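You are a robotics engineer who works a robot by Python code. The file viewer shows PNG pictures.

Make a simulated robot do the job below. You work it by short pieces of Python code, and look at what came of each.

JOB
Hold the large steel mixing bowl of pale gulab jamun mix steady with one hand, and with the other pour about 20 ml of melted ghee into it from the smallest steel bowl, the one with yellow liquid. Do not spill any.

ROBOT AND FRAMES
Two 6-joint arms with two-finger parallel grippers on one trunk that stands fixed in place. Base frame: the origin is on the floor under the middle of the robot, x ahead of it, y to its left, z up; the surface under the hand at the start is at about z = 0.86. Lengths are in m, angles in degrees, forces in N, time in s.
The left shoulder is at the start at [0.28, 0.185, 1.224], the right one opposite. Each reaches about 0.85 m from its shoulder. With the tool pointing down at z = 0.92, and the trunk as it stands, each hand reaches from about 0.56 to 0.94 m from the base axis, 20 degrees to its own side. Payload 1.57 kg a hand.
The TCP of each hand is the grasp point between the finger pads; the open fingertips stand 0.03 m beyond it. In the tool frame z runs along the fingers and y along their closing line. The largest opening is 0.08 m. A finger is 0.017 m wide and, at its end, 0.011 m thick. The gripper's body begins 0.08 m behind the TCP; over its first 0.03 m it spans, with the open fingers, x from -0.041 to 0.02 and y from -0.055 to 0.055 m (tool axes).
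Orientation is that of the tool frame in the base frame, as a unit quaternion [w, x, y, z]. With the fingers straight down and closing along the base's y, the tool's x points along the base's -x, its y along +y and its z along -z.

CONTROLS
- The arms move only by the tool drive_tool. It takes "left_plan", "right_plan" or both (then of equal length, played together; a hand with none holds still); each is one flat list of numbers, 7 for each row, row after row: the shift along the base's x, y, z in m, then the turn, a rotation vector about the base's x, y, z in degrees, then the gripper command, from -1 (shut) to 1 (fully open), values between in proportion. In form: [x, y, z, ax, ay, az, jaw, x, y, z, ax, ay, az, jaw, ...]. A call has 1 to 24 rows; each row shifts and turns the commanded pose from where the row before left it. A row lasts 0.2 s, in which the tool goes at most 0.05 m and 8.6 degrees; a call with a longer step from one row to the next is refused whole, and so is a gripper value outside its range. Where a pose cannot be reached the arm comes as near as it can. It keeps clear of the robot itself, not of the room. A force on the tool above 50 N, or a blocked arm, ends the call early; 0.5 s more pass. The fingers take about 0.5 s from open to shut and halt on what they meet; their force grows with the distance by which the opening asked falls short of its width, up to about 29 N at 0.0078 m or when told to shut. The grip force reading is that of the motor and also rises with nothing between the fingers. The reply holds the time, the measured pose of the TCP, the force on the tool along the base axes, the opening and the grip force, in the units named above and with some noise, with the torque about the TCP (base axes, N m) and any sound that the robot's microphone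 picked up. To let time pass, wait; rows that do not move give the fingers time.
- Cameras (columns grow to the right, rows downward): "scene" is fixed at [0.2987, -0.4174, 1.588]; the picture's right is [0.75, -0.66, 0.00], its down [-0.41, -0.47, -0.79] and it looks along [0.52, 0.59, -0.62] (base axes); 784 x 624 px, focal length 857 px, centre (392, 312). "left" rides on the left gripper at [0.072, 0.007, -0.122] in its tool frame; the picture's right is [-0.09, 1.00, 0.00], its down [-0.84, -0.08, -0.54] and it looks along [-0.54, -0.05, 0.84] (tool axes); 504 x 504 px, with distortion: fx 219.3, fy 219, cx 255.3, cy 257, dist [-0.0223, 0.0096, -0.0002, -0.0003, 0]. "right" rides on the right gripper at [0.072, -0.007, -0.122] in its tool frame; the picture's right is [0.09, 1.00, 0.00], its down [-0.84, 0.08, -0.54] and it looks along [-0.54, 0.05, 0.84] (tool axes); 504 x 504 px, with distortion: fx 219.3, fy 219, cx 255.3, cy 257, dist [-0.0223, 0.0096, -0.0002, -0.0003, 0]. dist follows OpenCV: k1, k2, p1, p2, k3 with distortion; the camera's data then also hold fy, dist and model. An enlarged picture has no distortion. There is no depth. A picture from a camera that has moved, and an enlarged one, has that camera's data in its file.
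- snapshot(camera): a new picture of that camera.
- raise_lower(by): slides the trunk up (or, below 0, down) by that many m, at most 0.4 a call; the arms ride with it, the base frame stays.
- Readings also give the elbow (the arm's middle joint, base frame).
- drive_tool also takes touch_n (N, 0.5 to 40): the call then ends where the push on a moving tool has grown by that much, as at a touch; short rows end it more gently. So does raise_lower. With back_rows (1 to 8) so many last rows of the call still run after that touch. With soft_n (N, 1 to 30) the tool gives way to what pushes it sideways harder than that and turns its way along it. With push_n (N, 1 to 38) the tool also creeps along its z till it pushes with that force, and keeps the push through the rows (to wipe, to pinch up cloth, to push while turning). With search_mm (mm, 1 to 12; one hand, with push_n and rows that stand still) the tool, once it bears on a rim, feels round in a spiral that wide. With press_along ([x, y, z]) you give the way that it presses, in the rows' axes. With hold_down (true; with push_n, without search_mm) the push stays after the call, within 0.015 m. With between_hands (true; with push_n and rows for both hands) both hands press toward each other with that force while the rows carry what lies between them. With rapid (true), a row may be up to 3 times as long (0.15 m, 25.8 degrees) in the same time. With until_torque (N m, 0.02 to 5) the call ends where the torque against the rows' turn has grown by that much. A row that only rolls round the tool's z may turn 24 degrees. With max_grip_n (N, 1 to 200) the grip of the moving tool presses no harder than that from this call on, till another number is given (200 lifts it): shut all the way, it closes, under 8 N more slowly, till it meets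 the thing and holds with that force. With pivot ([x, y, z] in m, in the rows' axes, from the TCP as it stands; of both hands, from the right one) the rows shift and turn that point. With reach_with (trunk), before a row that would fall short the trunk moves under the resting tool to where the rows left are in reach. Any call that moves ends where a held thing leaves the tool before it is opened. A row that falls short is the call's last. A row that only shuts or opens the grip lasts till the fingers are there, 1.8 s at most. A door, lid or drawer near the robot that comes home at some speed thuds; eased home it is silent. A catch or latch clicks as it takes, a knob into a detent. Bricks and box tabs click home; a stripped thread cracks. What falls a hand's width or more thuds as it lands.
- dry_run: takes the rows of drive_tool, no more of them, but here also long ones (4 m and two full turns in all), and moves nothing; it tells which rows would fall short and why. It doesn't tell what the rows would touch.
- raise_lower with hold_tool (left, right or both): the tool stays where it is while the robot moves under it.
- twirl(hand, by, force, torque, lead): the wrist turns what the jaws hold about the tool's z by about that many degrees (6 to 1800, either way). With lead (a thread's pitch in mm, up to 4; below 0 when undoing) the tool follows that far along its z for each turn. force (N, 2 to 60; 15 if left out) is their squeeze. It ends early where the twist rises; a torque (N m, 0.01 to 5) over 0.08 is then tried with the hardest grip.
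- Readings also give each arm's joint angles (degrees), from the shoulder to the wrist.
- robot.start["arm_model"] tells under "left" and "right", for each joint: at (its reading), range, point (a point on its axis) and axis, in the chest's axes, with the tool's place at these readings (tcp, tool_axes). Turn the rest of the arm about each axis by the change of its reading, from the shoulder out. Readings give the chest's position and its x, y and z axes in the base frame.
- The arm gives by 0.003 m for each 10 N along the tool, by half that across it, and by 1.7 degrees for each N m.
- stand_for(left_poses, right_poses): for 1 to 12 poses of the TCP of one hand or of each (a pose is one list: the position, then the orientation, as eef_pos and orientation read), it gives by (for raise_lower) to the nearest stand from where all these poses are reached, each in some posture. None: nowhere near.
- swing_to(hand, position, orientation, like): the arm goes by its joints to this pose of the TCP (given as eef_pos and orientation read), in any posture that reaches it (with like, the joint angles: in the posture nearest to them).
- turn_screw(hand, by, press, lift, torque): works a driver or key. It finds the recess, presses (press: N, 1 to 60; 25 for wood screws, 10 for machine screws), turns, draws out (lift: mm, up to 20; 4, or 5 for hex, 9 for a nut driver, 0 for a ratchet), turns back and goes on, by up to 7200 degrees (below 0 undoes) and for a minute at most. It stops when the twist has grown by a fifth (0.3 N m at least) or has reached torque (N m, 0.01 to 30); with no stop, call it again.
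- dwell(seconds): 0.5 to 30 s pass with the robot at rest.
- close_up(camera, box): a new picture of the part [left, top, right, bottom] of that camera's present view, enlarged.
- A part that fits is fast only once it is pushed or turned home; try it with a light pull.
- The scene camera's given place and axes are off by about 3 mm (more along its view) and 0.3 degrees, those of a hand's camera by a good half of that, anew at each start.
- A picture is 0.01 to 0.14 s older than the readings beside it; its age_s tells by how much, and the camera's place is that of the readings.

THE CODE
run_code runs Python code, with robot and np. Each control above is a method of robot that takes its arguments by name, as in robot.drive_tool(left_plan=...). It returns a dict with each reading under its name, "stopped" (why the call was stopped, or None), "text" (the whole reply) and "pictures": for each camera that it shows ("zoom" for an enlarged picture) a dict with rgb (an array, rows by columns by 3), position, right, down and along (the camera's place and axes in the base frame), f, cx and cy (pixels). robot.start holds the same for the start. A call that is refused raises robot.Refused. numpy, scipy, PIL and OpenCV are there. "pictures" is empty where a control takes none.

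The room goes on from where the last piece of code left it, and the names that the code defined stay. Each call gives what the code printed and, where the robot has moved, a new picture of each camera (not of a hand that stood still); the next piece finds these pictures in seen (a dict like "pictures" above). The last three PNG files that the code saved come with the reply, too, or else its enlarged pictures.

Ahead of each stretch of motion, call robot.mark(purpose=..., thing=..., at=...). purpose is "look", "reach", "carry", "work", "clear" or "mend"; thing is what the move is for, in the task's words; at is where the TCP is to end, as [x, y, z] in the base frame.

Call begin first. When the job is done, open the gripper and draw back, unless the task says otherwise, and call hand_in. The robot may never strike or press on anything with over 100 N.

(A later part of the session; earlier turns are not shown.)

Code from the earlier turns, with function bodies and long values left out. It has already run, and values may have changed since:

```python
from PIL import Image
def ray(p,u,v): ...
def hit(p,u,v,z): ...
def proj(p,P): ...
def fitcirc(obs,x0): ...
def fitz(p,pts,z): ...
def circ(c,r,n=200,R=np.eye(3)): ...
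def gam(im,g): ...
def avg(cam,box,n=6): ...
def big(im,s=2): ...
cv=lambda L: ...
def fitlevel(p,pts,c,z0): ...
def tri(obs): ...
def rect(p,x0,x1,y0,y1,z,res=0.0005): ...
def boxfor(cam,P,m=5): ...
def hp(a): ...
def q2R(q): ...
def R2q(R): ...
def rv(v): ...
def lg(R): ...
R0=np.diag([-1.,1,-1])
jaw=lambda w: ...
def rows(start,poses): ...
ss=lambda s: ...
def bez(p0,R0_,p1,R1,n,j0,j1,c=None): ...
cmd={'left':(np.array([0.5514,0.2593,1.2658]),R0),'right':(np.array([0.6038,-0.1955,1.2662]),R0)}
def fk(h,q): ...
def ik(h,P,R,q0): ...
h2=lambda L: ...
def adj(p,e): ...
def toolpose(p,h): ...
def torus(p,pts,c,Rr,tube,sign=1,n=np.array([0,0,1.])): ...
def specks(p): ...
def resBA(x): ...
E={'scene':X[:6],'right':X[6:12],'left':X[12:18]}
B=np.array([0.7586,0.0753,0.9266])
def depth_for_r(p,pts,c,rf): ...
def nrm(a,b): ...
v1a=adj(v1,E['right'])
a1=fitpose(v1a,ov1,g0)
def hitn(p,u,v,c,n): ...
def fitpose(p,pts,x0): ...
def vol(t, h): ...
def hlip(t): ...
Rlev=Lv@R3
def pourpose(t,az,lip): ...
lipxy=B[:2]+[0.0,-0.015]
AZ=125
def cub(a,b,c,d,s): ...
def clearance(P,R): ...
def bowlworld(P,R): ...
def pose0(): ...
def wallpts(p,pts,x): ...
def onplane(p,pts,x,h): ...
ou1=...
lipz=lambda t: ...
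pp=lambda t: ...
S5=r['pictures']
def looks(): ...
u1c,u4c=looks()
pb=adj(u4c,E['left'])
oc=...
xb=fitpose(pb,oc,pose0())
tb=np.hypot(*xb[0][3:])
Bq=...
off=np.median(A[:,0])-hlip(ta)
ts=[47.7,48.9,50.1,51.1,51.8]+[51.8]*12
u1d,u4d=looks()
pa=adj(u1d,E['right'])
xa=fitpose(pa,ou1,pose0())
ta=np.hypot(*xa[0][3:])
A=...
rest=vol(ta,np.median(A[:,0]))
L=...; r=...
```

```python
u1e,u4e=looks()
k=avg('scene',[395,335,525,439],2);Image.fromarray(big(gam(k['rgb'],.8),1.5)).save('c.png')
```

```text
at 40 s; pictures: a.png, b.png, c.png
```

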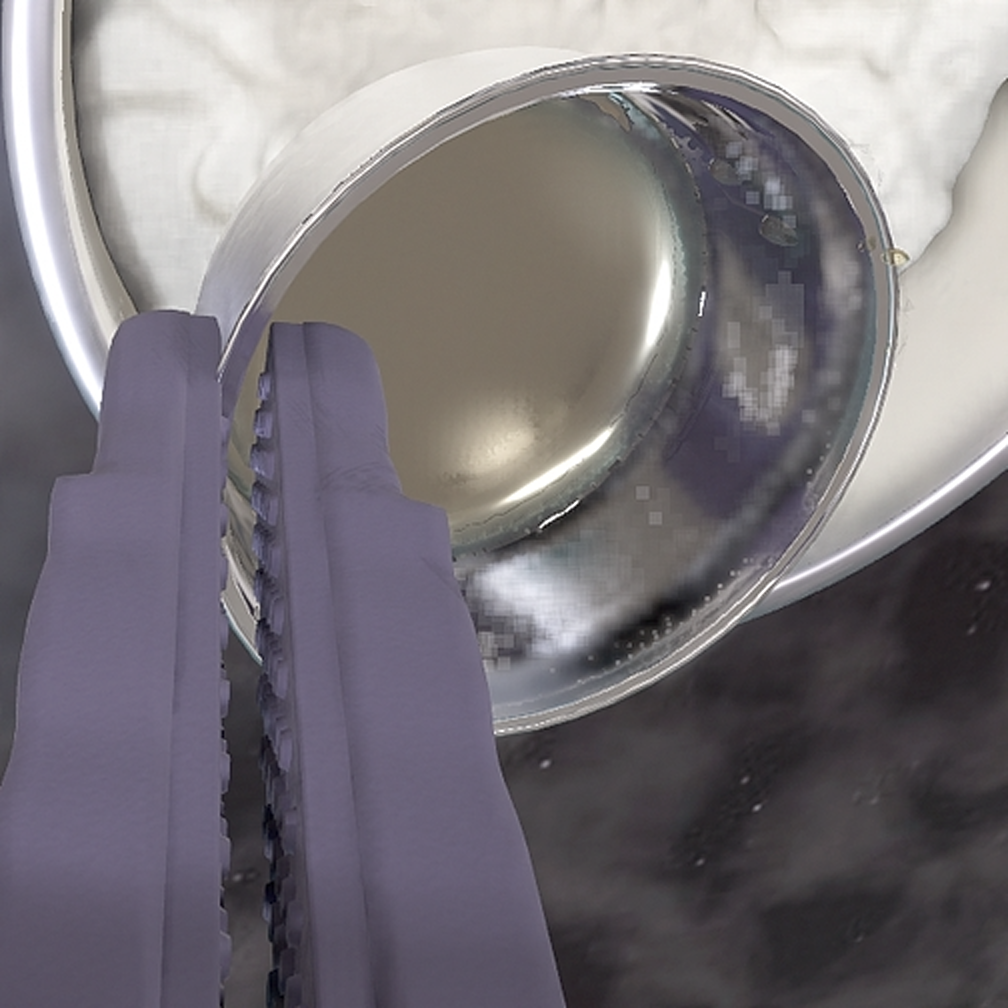

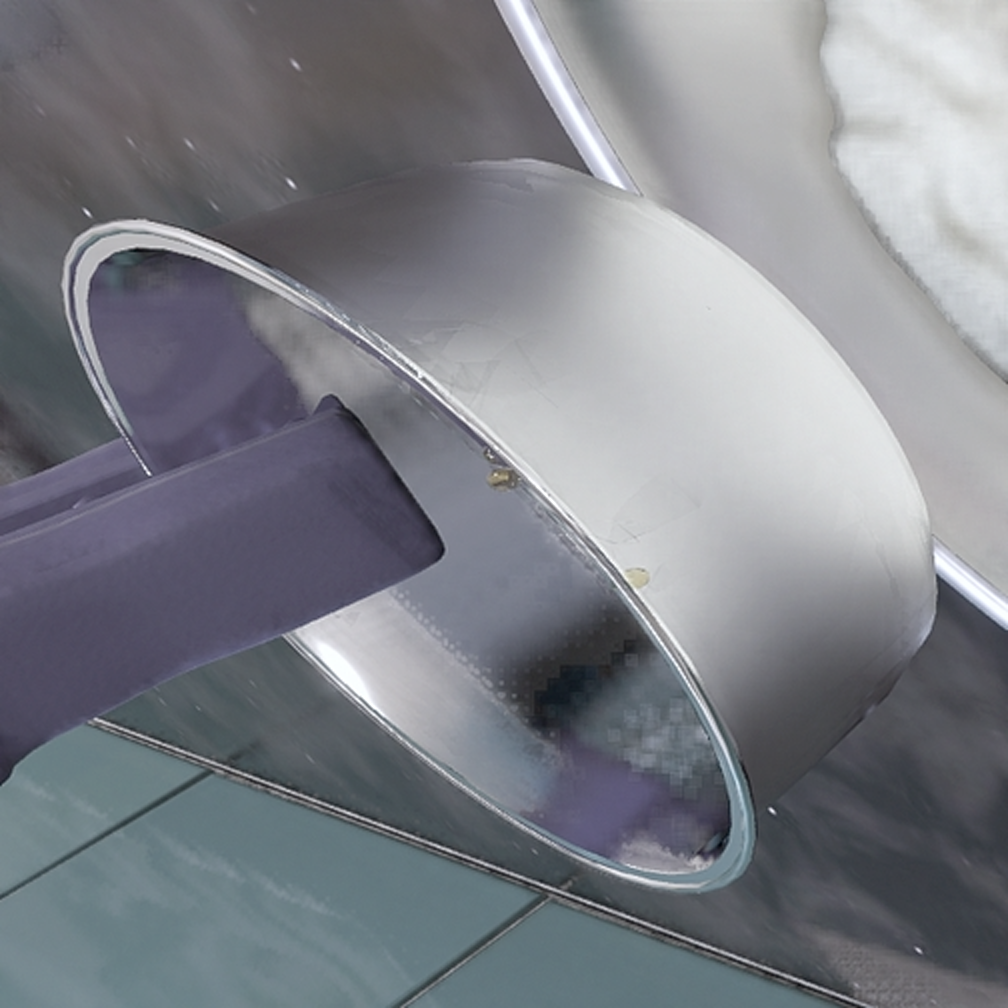

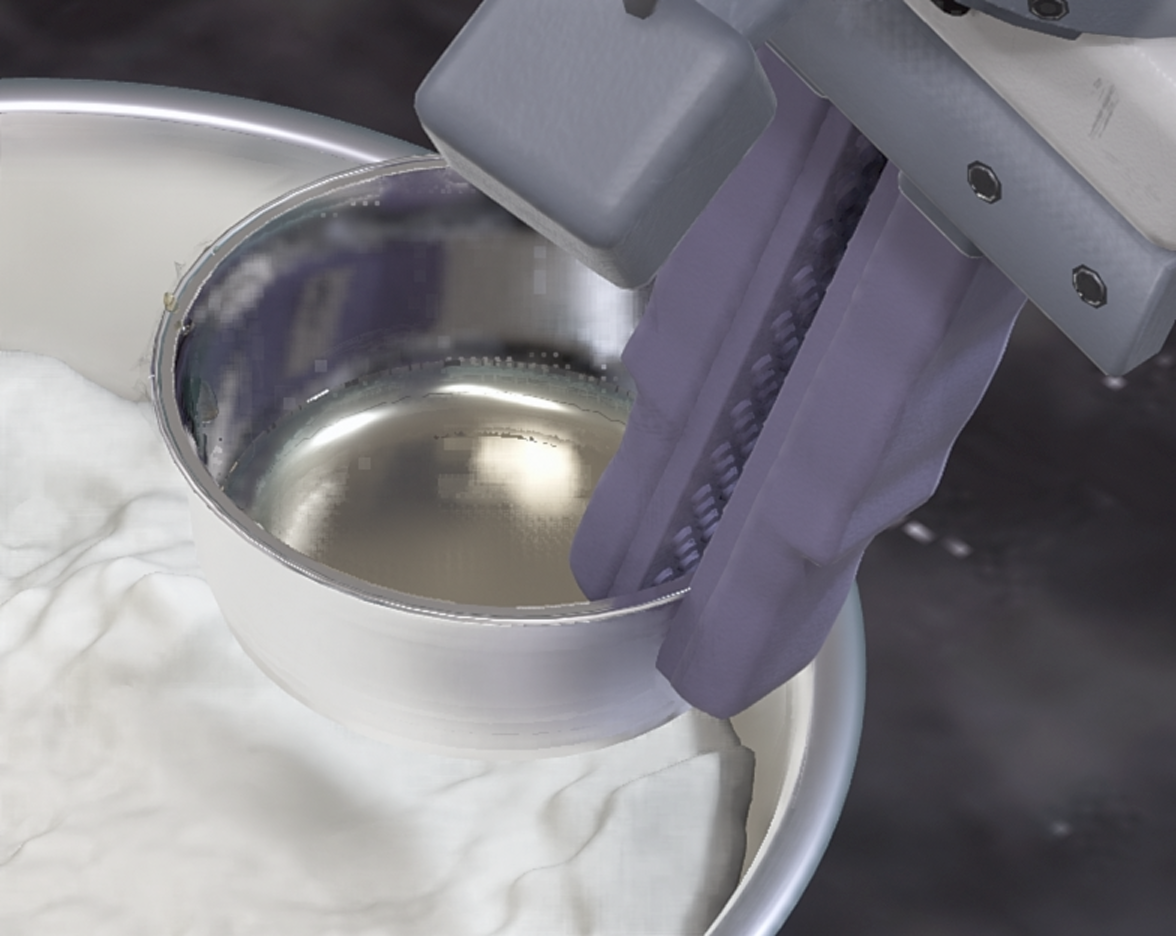

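```python
pa=adj(u1e,E['right']);xa=fitpose(pa,[(u-.3,v-.3) for u,v in ou1],pose0());print(xa)
A=wallpts(pa,h2([(675,150),(700,210),(706,260),(702,302),(690,355),(660,420),(620,470),(578,503),(540,529),(490,551)]),xa[0]);print(A.T)
A0=wallpts(v1a,h2([(738,200),(749,270),(742,330),(717,388),(697,432),(650,495),(600,541),(564,564),(548,573),(490,594)]),a1[0]);print(A0.T)
h0,h1=np.median(A0[:,0]),np.median(A[:,0]);print(h0,h1,vol(0,h0),vol(0,h1),vol(0,h0)-vol(0,h1),vol(0,h0-1.5)-vol(0,h1-1.5))
```

```text
(array([ 0.78043776,  0.02889389,  0.9854724 ,  0.21643904, -0.03740211]), np.float64(0.27))
[[-27.4 -27.2 -27.  -27.1 -26.7 -26.4 -26.4 -26.8 -26.7 -26.9]
 [ 27.5  27.3  27.2  27.2  26.9  26.5  26.5  26.9  26.8  27. ]
 [ 32.3  32.4  32.5  32.5  32.6  32.8  32.8  32.6  32.6  32.6]]
[[-21.2 -21.3 -21.4 -22.2 -21.8 -21.4 -21.  -21.  -20.8 -20.9]
 [ 20.7  20.7  20.7  21.6  21.2  20.9  20.6  20.6  20.5  20.7]
 [ 34.1  34.1  34.1  34.   34.1  34.1  34.1  34.1  34.1  34.1]]
-21.25 -26.85 35.032126644346015 15.31192282209419 19.720203822251825 19.198061764390342
at 40 s; pictures: none, as the robot has not moved
```

```python
p0=cmd['right'][0];pe=np.array([0.878,-0.1745,0.9078]);N=22
L=[(cub(p0,p0+[.055,-.095,.02],pe+[0,0,.085],pe,ss(i/N)),Rlev,-1) for i in range(1,N+1)]+[(pe,Rlev,-1)]*2
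cl=min(clearance(*l[:2])[0] for l in L);print(cl);assert cl>.018
robot.mark(purpose='carry',thing='smallest steel bowl, back to its place on the counter',at=[float(x) for x in pe])
r=robot.drive_tool(right_plan=rows(cmd['right'],L));cmd['right']=L[-1][:2];print(r['text'])
e1=avg('right',[225,175,365,315],1);e3=avg('scene',[565,425,705,537],1);e4=avg('left',[60,240,130,310],1)
for n,y in zip('abc',(e1,e4,e3)): Image.fromarray(big(gam(y['rgb'],0.65),2 if n!='c' else 1)).save(n+'.png')
```

```text
0.024342697329808746
time: 45.1
left_eef_pos: [0.7581, 0.1785, 0.9384]
left_orientation: [-0.001, -0.003, 0.981, -0.194]
left_ft_force: [0.7, 0.1, 3.4]
left_mean force: [1.22, -0.12, 3.93]
left_moment: [-0.13, 0.16, 0.12]
left_gripper_width: 0.0068
left_gripper_force: 28.7
left_joint angles: [9.5, 57.4, 0.0, 89.5, 34.0, 42.2, -36.6]
left_elbow: [0.5714, 0.2327, 1.3705]
right_eef_pos: [0.8781, -0.1745, 0.9085]
right_orientation: [0.0, 0.0, 0.99, 0.14]
right_ft_force: [1.0, -0.5, 0.8]
right_mean force: [-0.06, 0.15, 0.53]
right_moment: [0.06, -0.01, 0.0]
right_gripper_width: 0.0037
right_gripper_force: 28.7
right_joint angles: [5.0, 81.2, 0.0, 38.9, 18.3, 62.6, -13.8]
right_elbow: [0.6072, -0.214, 1.2403]
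right joints allow a turn about the tool's z of: [180.0, -150.0]
trunk travel left (down, up): [-0.819, 0.171]
chest position: [0.2806, -0.0004, 1.2244]
chest axes: [[1.0, 0.0, 0.0], [0.0, 1.0, 0.0], [0.0, 0.0, 1.0]]
at 45 s; pictures: scene, right, a.png, b.png, c.png
```

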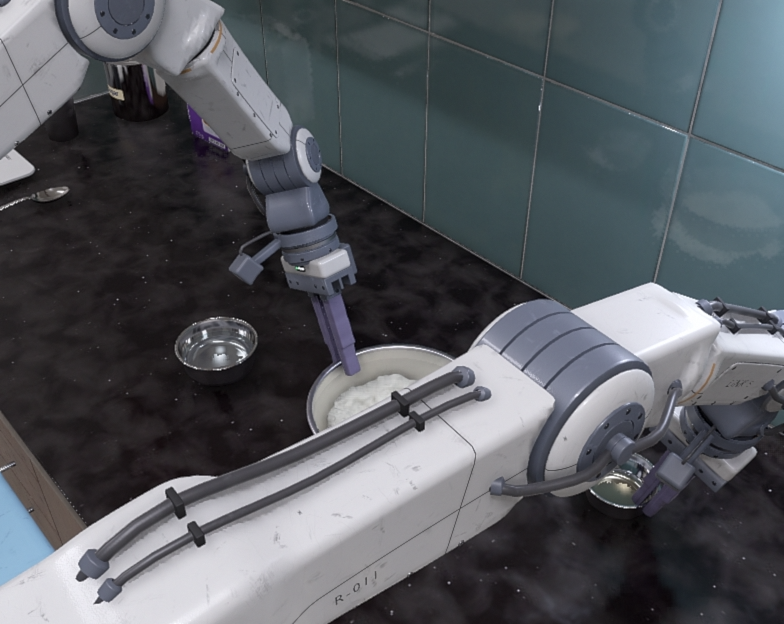

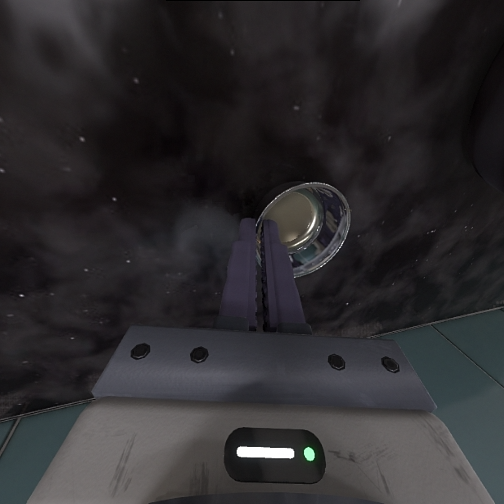

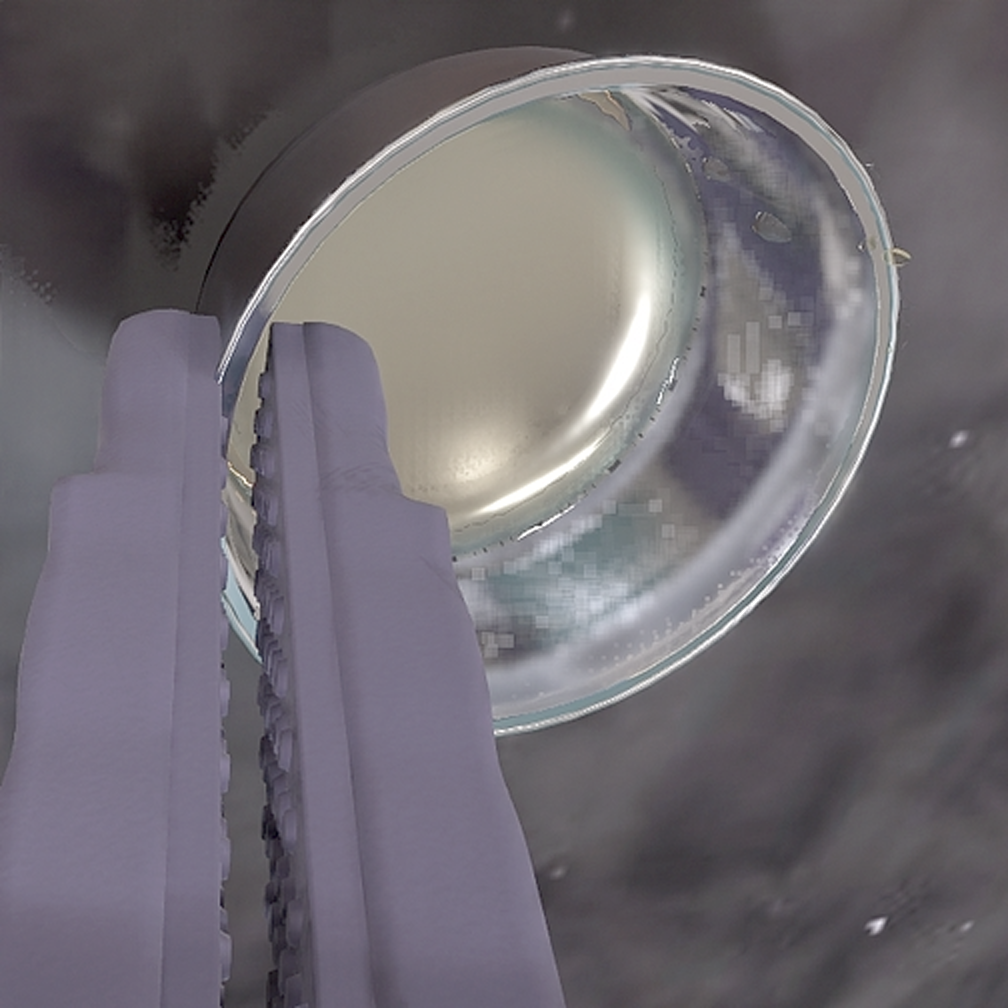

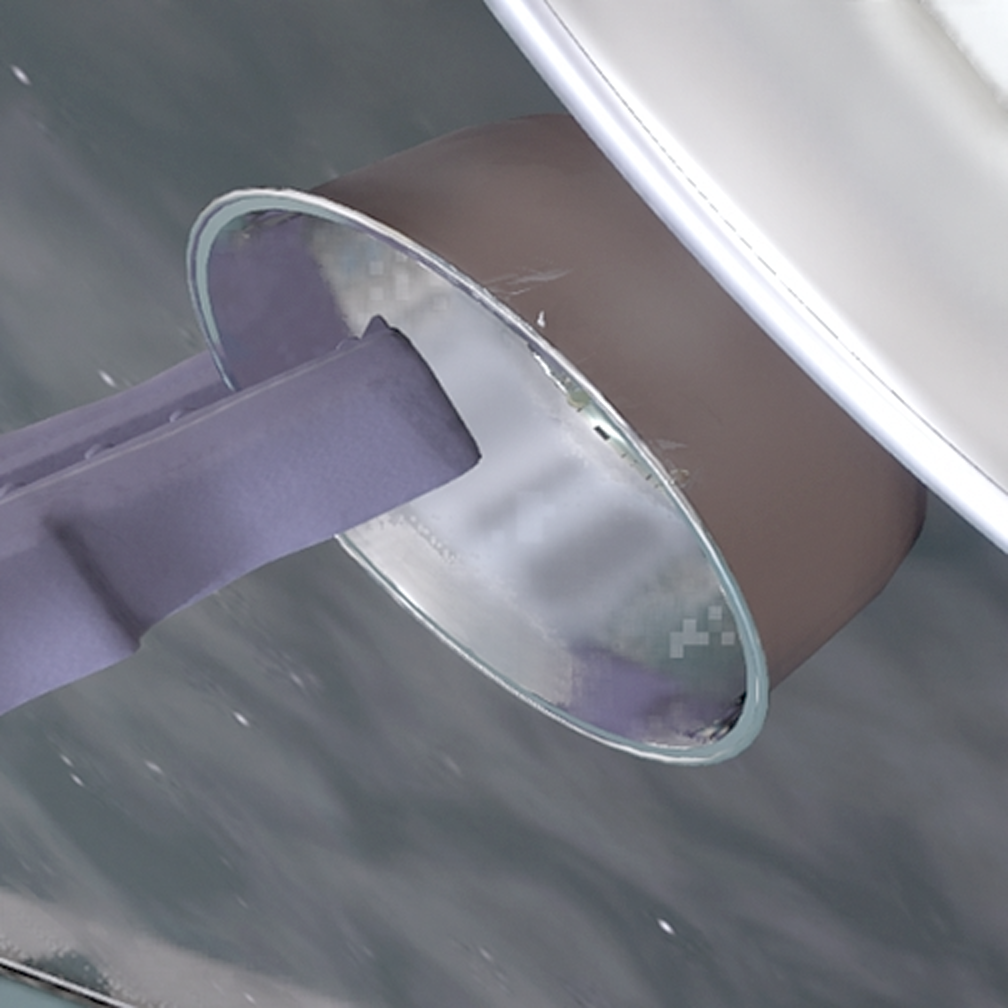

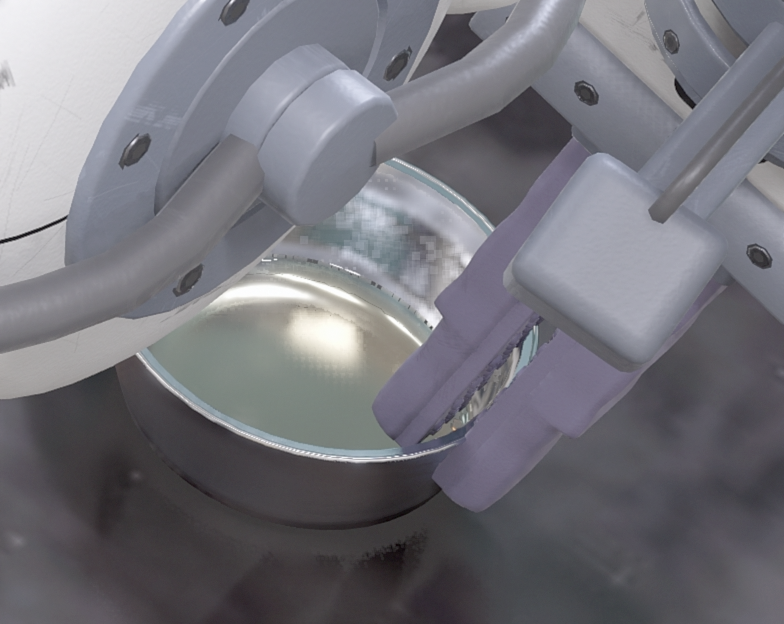

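```python
def leave(h,end,w):
    P,R=cmd[h];L=[(P,R,jaw(w))]*4;n=14;wv=lg(R0@R.T)
    for i in range(1,n+1):
        s=ss(i/n);c=P-.13*R[:,2];k=np.clip((s-.2)/.8,0,1)
        L.append(((1-s)**2*P+2*s*(1-s)*c+s*s*np.array(end),rv(wv*k)@R,jaw(w)+(1-jaw(w))*k))
    return [(a,b,min(1.,j)) for a,b,j in L]
LL=leave('left',[0.65,0.255,1.17],.028);LR=leave('right',[0.70,-0.22,1.17],.024)
robot.mark(purpose='clear',thing='large steel mixing bowl and smallest steel bowl',at=[0.70,-0.22,1.17])
r=robot.drive_tool(left_plan=rows(cmd['left'],LL),right_plan=rows(cmd['right'],LR));cmd['left']=LL[-1][:2];cmd['right']=LR[-1][:2];print(r['text'])
rp=robot.snapshot(camera='right')['pictures']['right'];lp=robot.snapshot(camera='left')['pictures']['left']
C=np.array([[x,y,.8625] for x in (.68,.93) for y in (-.19,.05)])
k1=avg('right',boxfor(rp,C),2);k2=avg('left',boxfor(lp,circ(B,.14)),2);k3=avg('scene',[290,300,690,620],2)
for n,y in zip('abc',(k1,k2,k3)): Image.fromarray(big(gam(y['rgb'],0.7),2 if n!='c' else 1)).save(n+'.png')
```

```text
time: 50.0
left_eef_pos: [0.6502, 0.2563, 1.1706]
left_orientation: [0.001, -0.001, 1.0, -0.003]
left_ft_force: [1.3, -0.5, 1.0]
left_moment: [0.0, 0.03, -0.01]
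left_gripper_width: 0.0791
left_gripper_force: 0.0
left_joint angles: [11.1, 14.6, 0.0, 110.3, 0.3, 55.1, -11.1]
left_elbow: [0.3955, 0.2094, 1.5355]
right_eef_pos: [0.7007, -0.2202, 1.171]
right_orientation: [0.0, -0.001, 1.0, 0.001]
right_ft_force: [-0.4, -0.2, 0.1]
right_moment: [-0.03, -0.02, -0.02]
right_gripper_width: 0.0787
right_gripper_force: 0.0
right_joint angles: [5.0, 21.7, 0.0, 99.6, 0.3, 58.7, -5.4]
right_elbow: [0.4341, -0.198, 1.5133]
left joints allow a turn about the tool's z of: [160.0, -180.0]
right joints allow a turn about the tool's z of: [170.0, -160.0]
trunk travel left (down, up): [-0.819, 0.171]
chest position: [0.2807, -0.0004, 1.2243]
chest axes: [[1.0, 0.0, -0.0001], [0.0, 1.0, 0.0], [0.0001, 0.0, 1.0]]
at 50 s; pictures: scene, right, left, a.png, b.png, c.png
```

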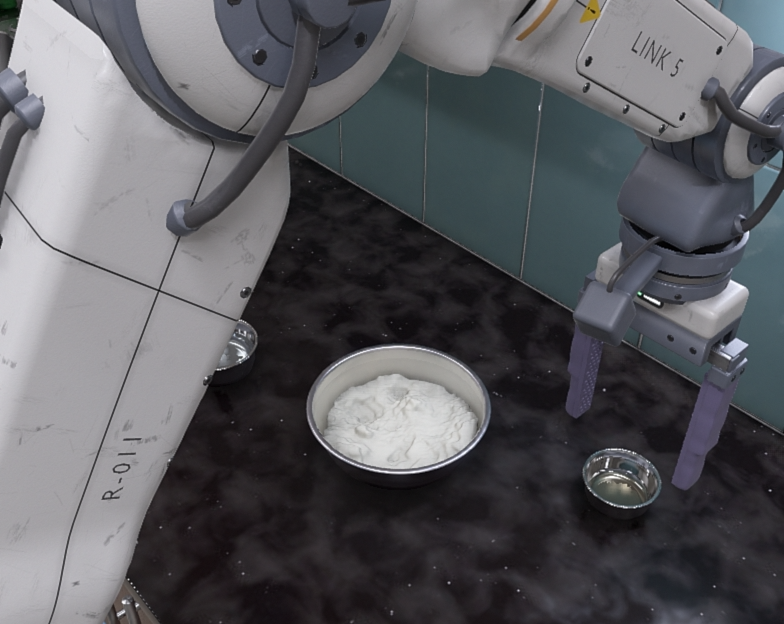

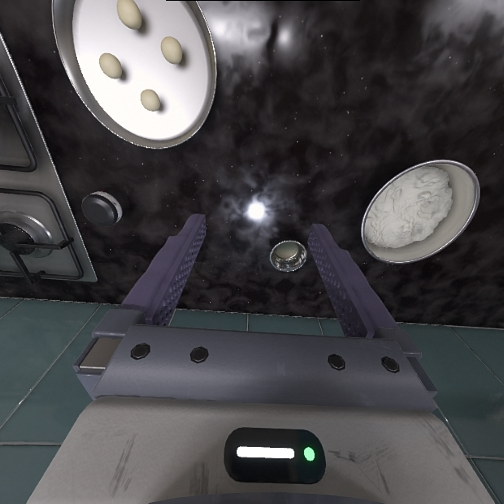

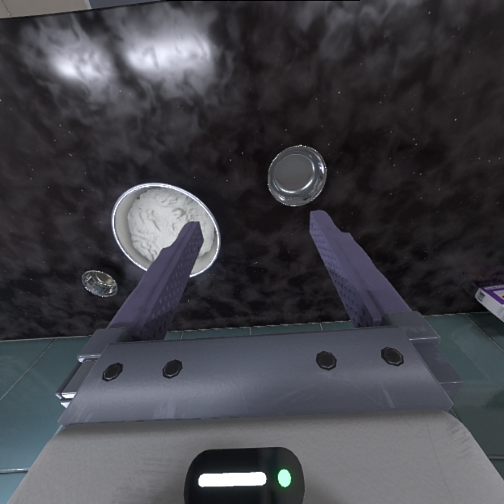

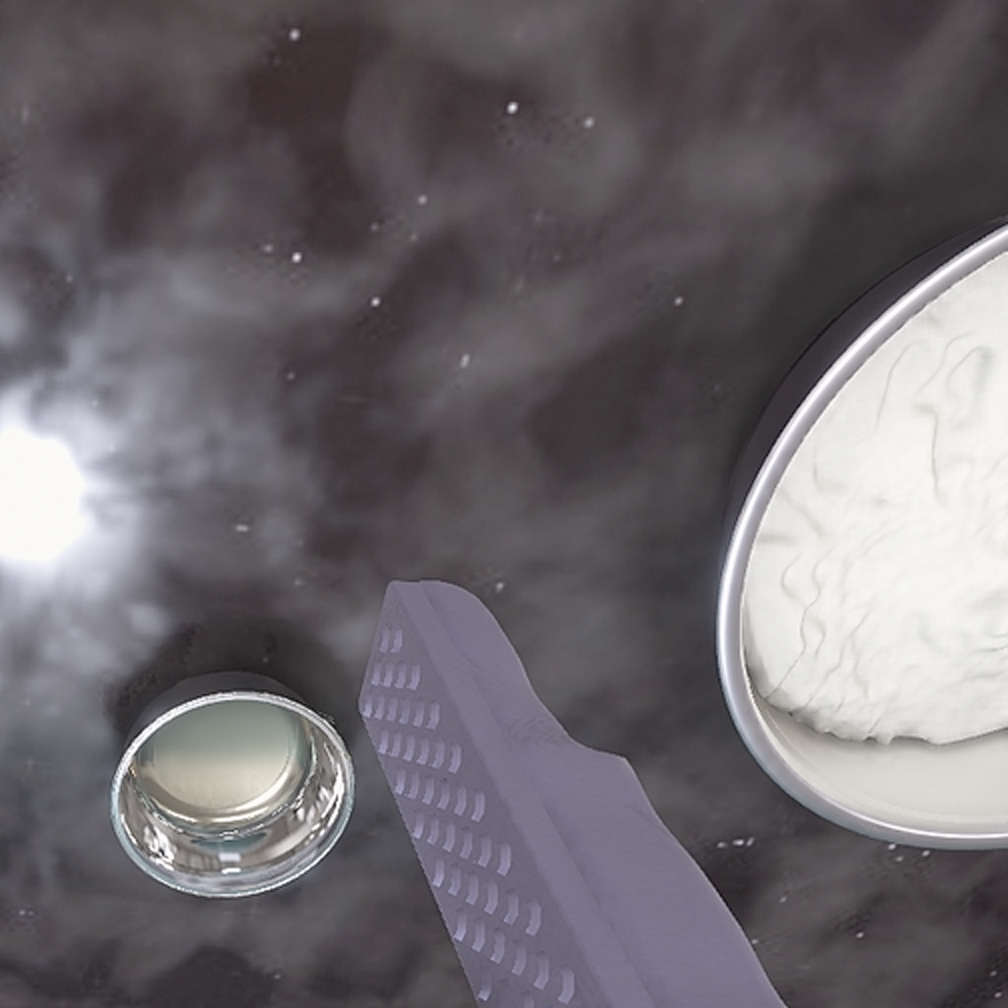

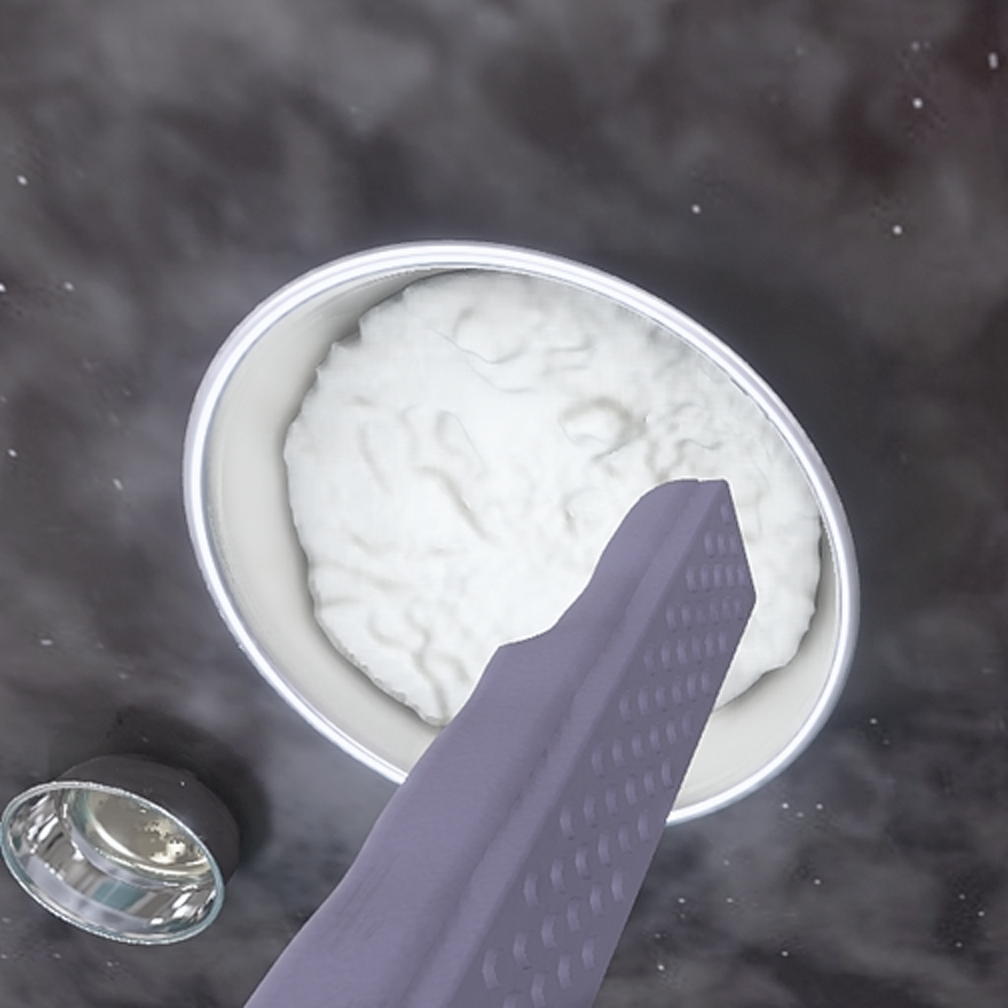

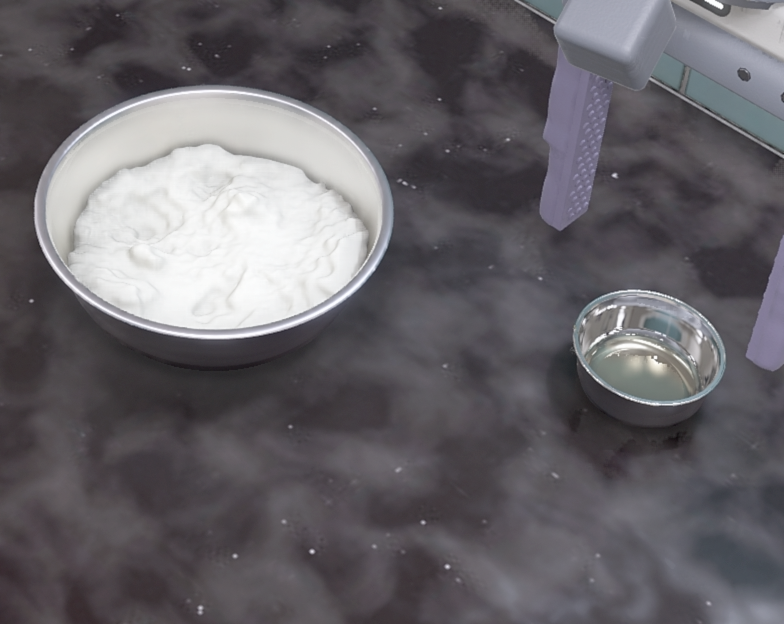

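Request:
hand_in()

```text
Handed in.
```

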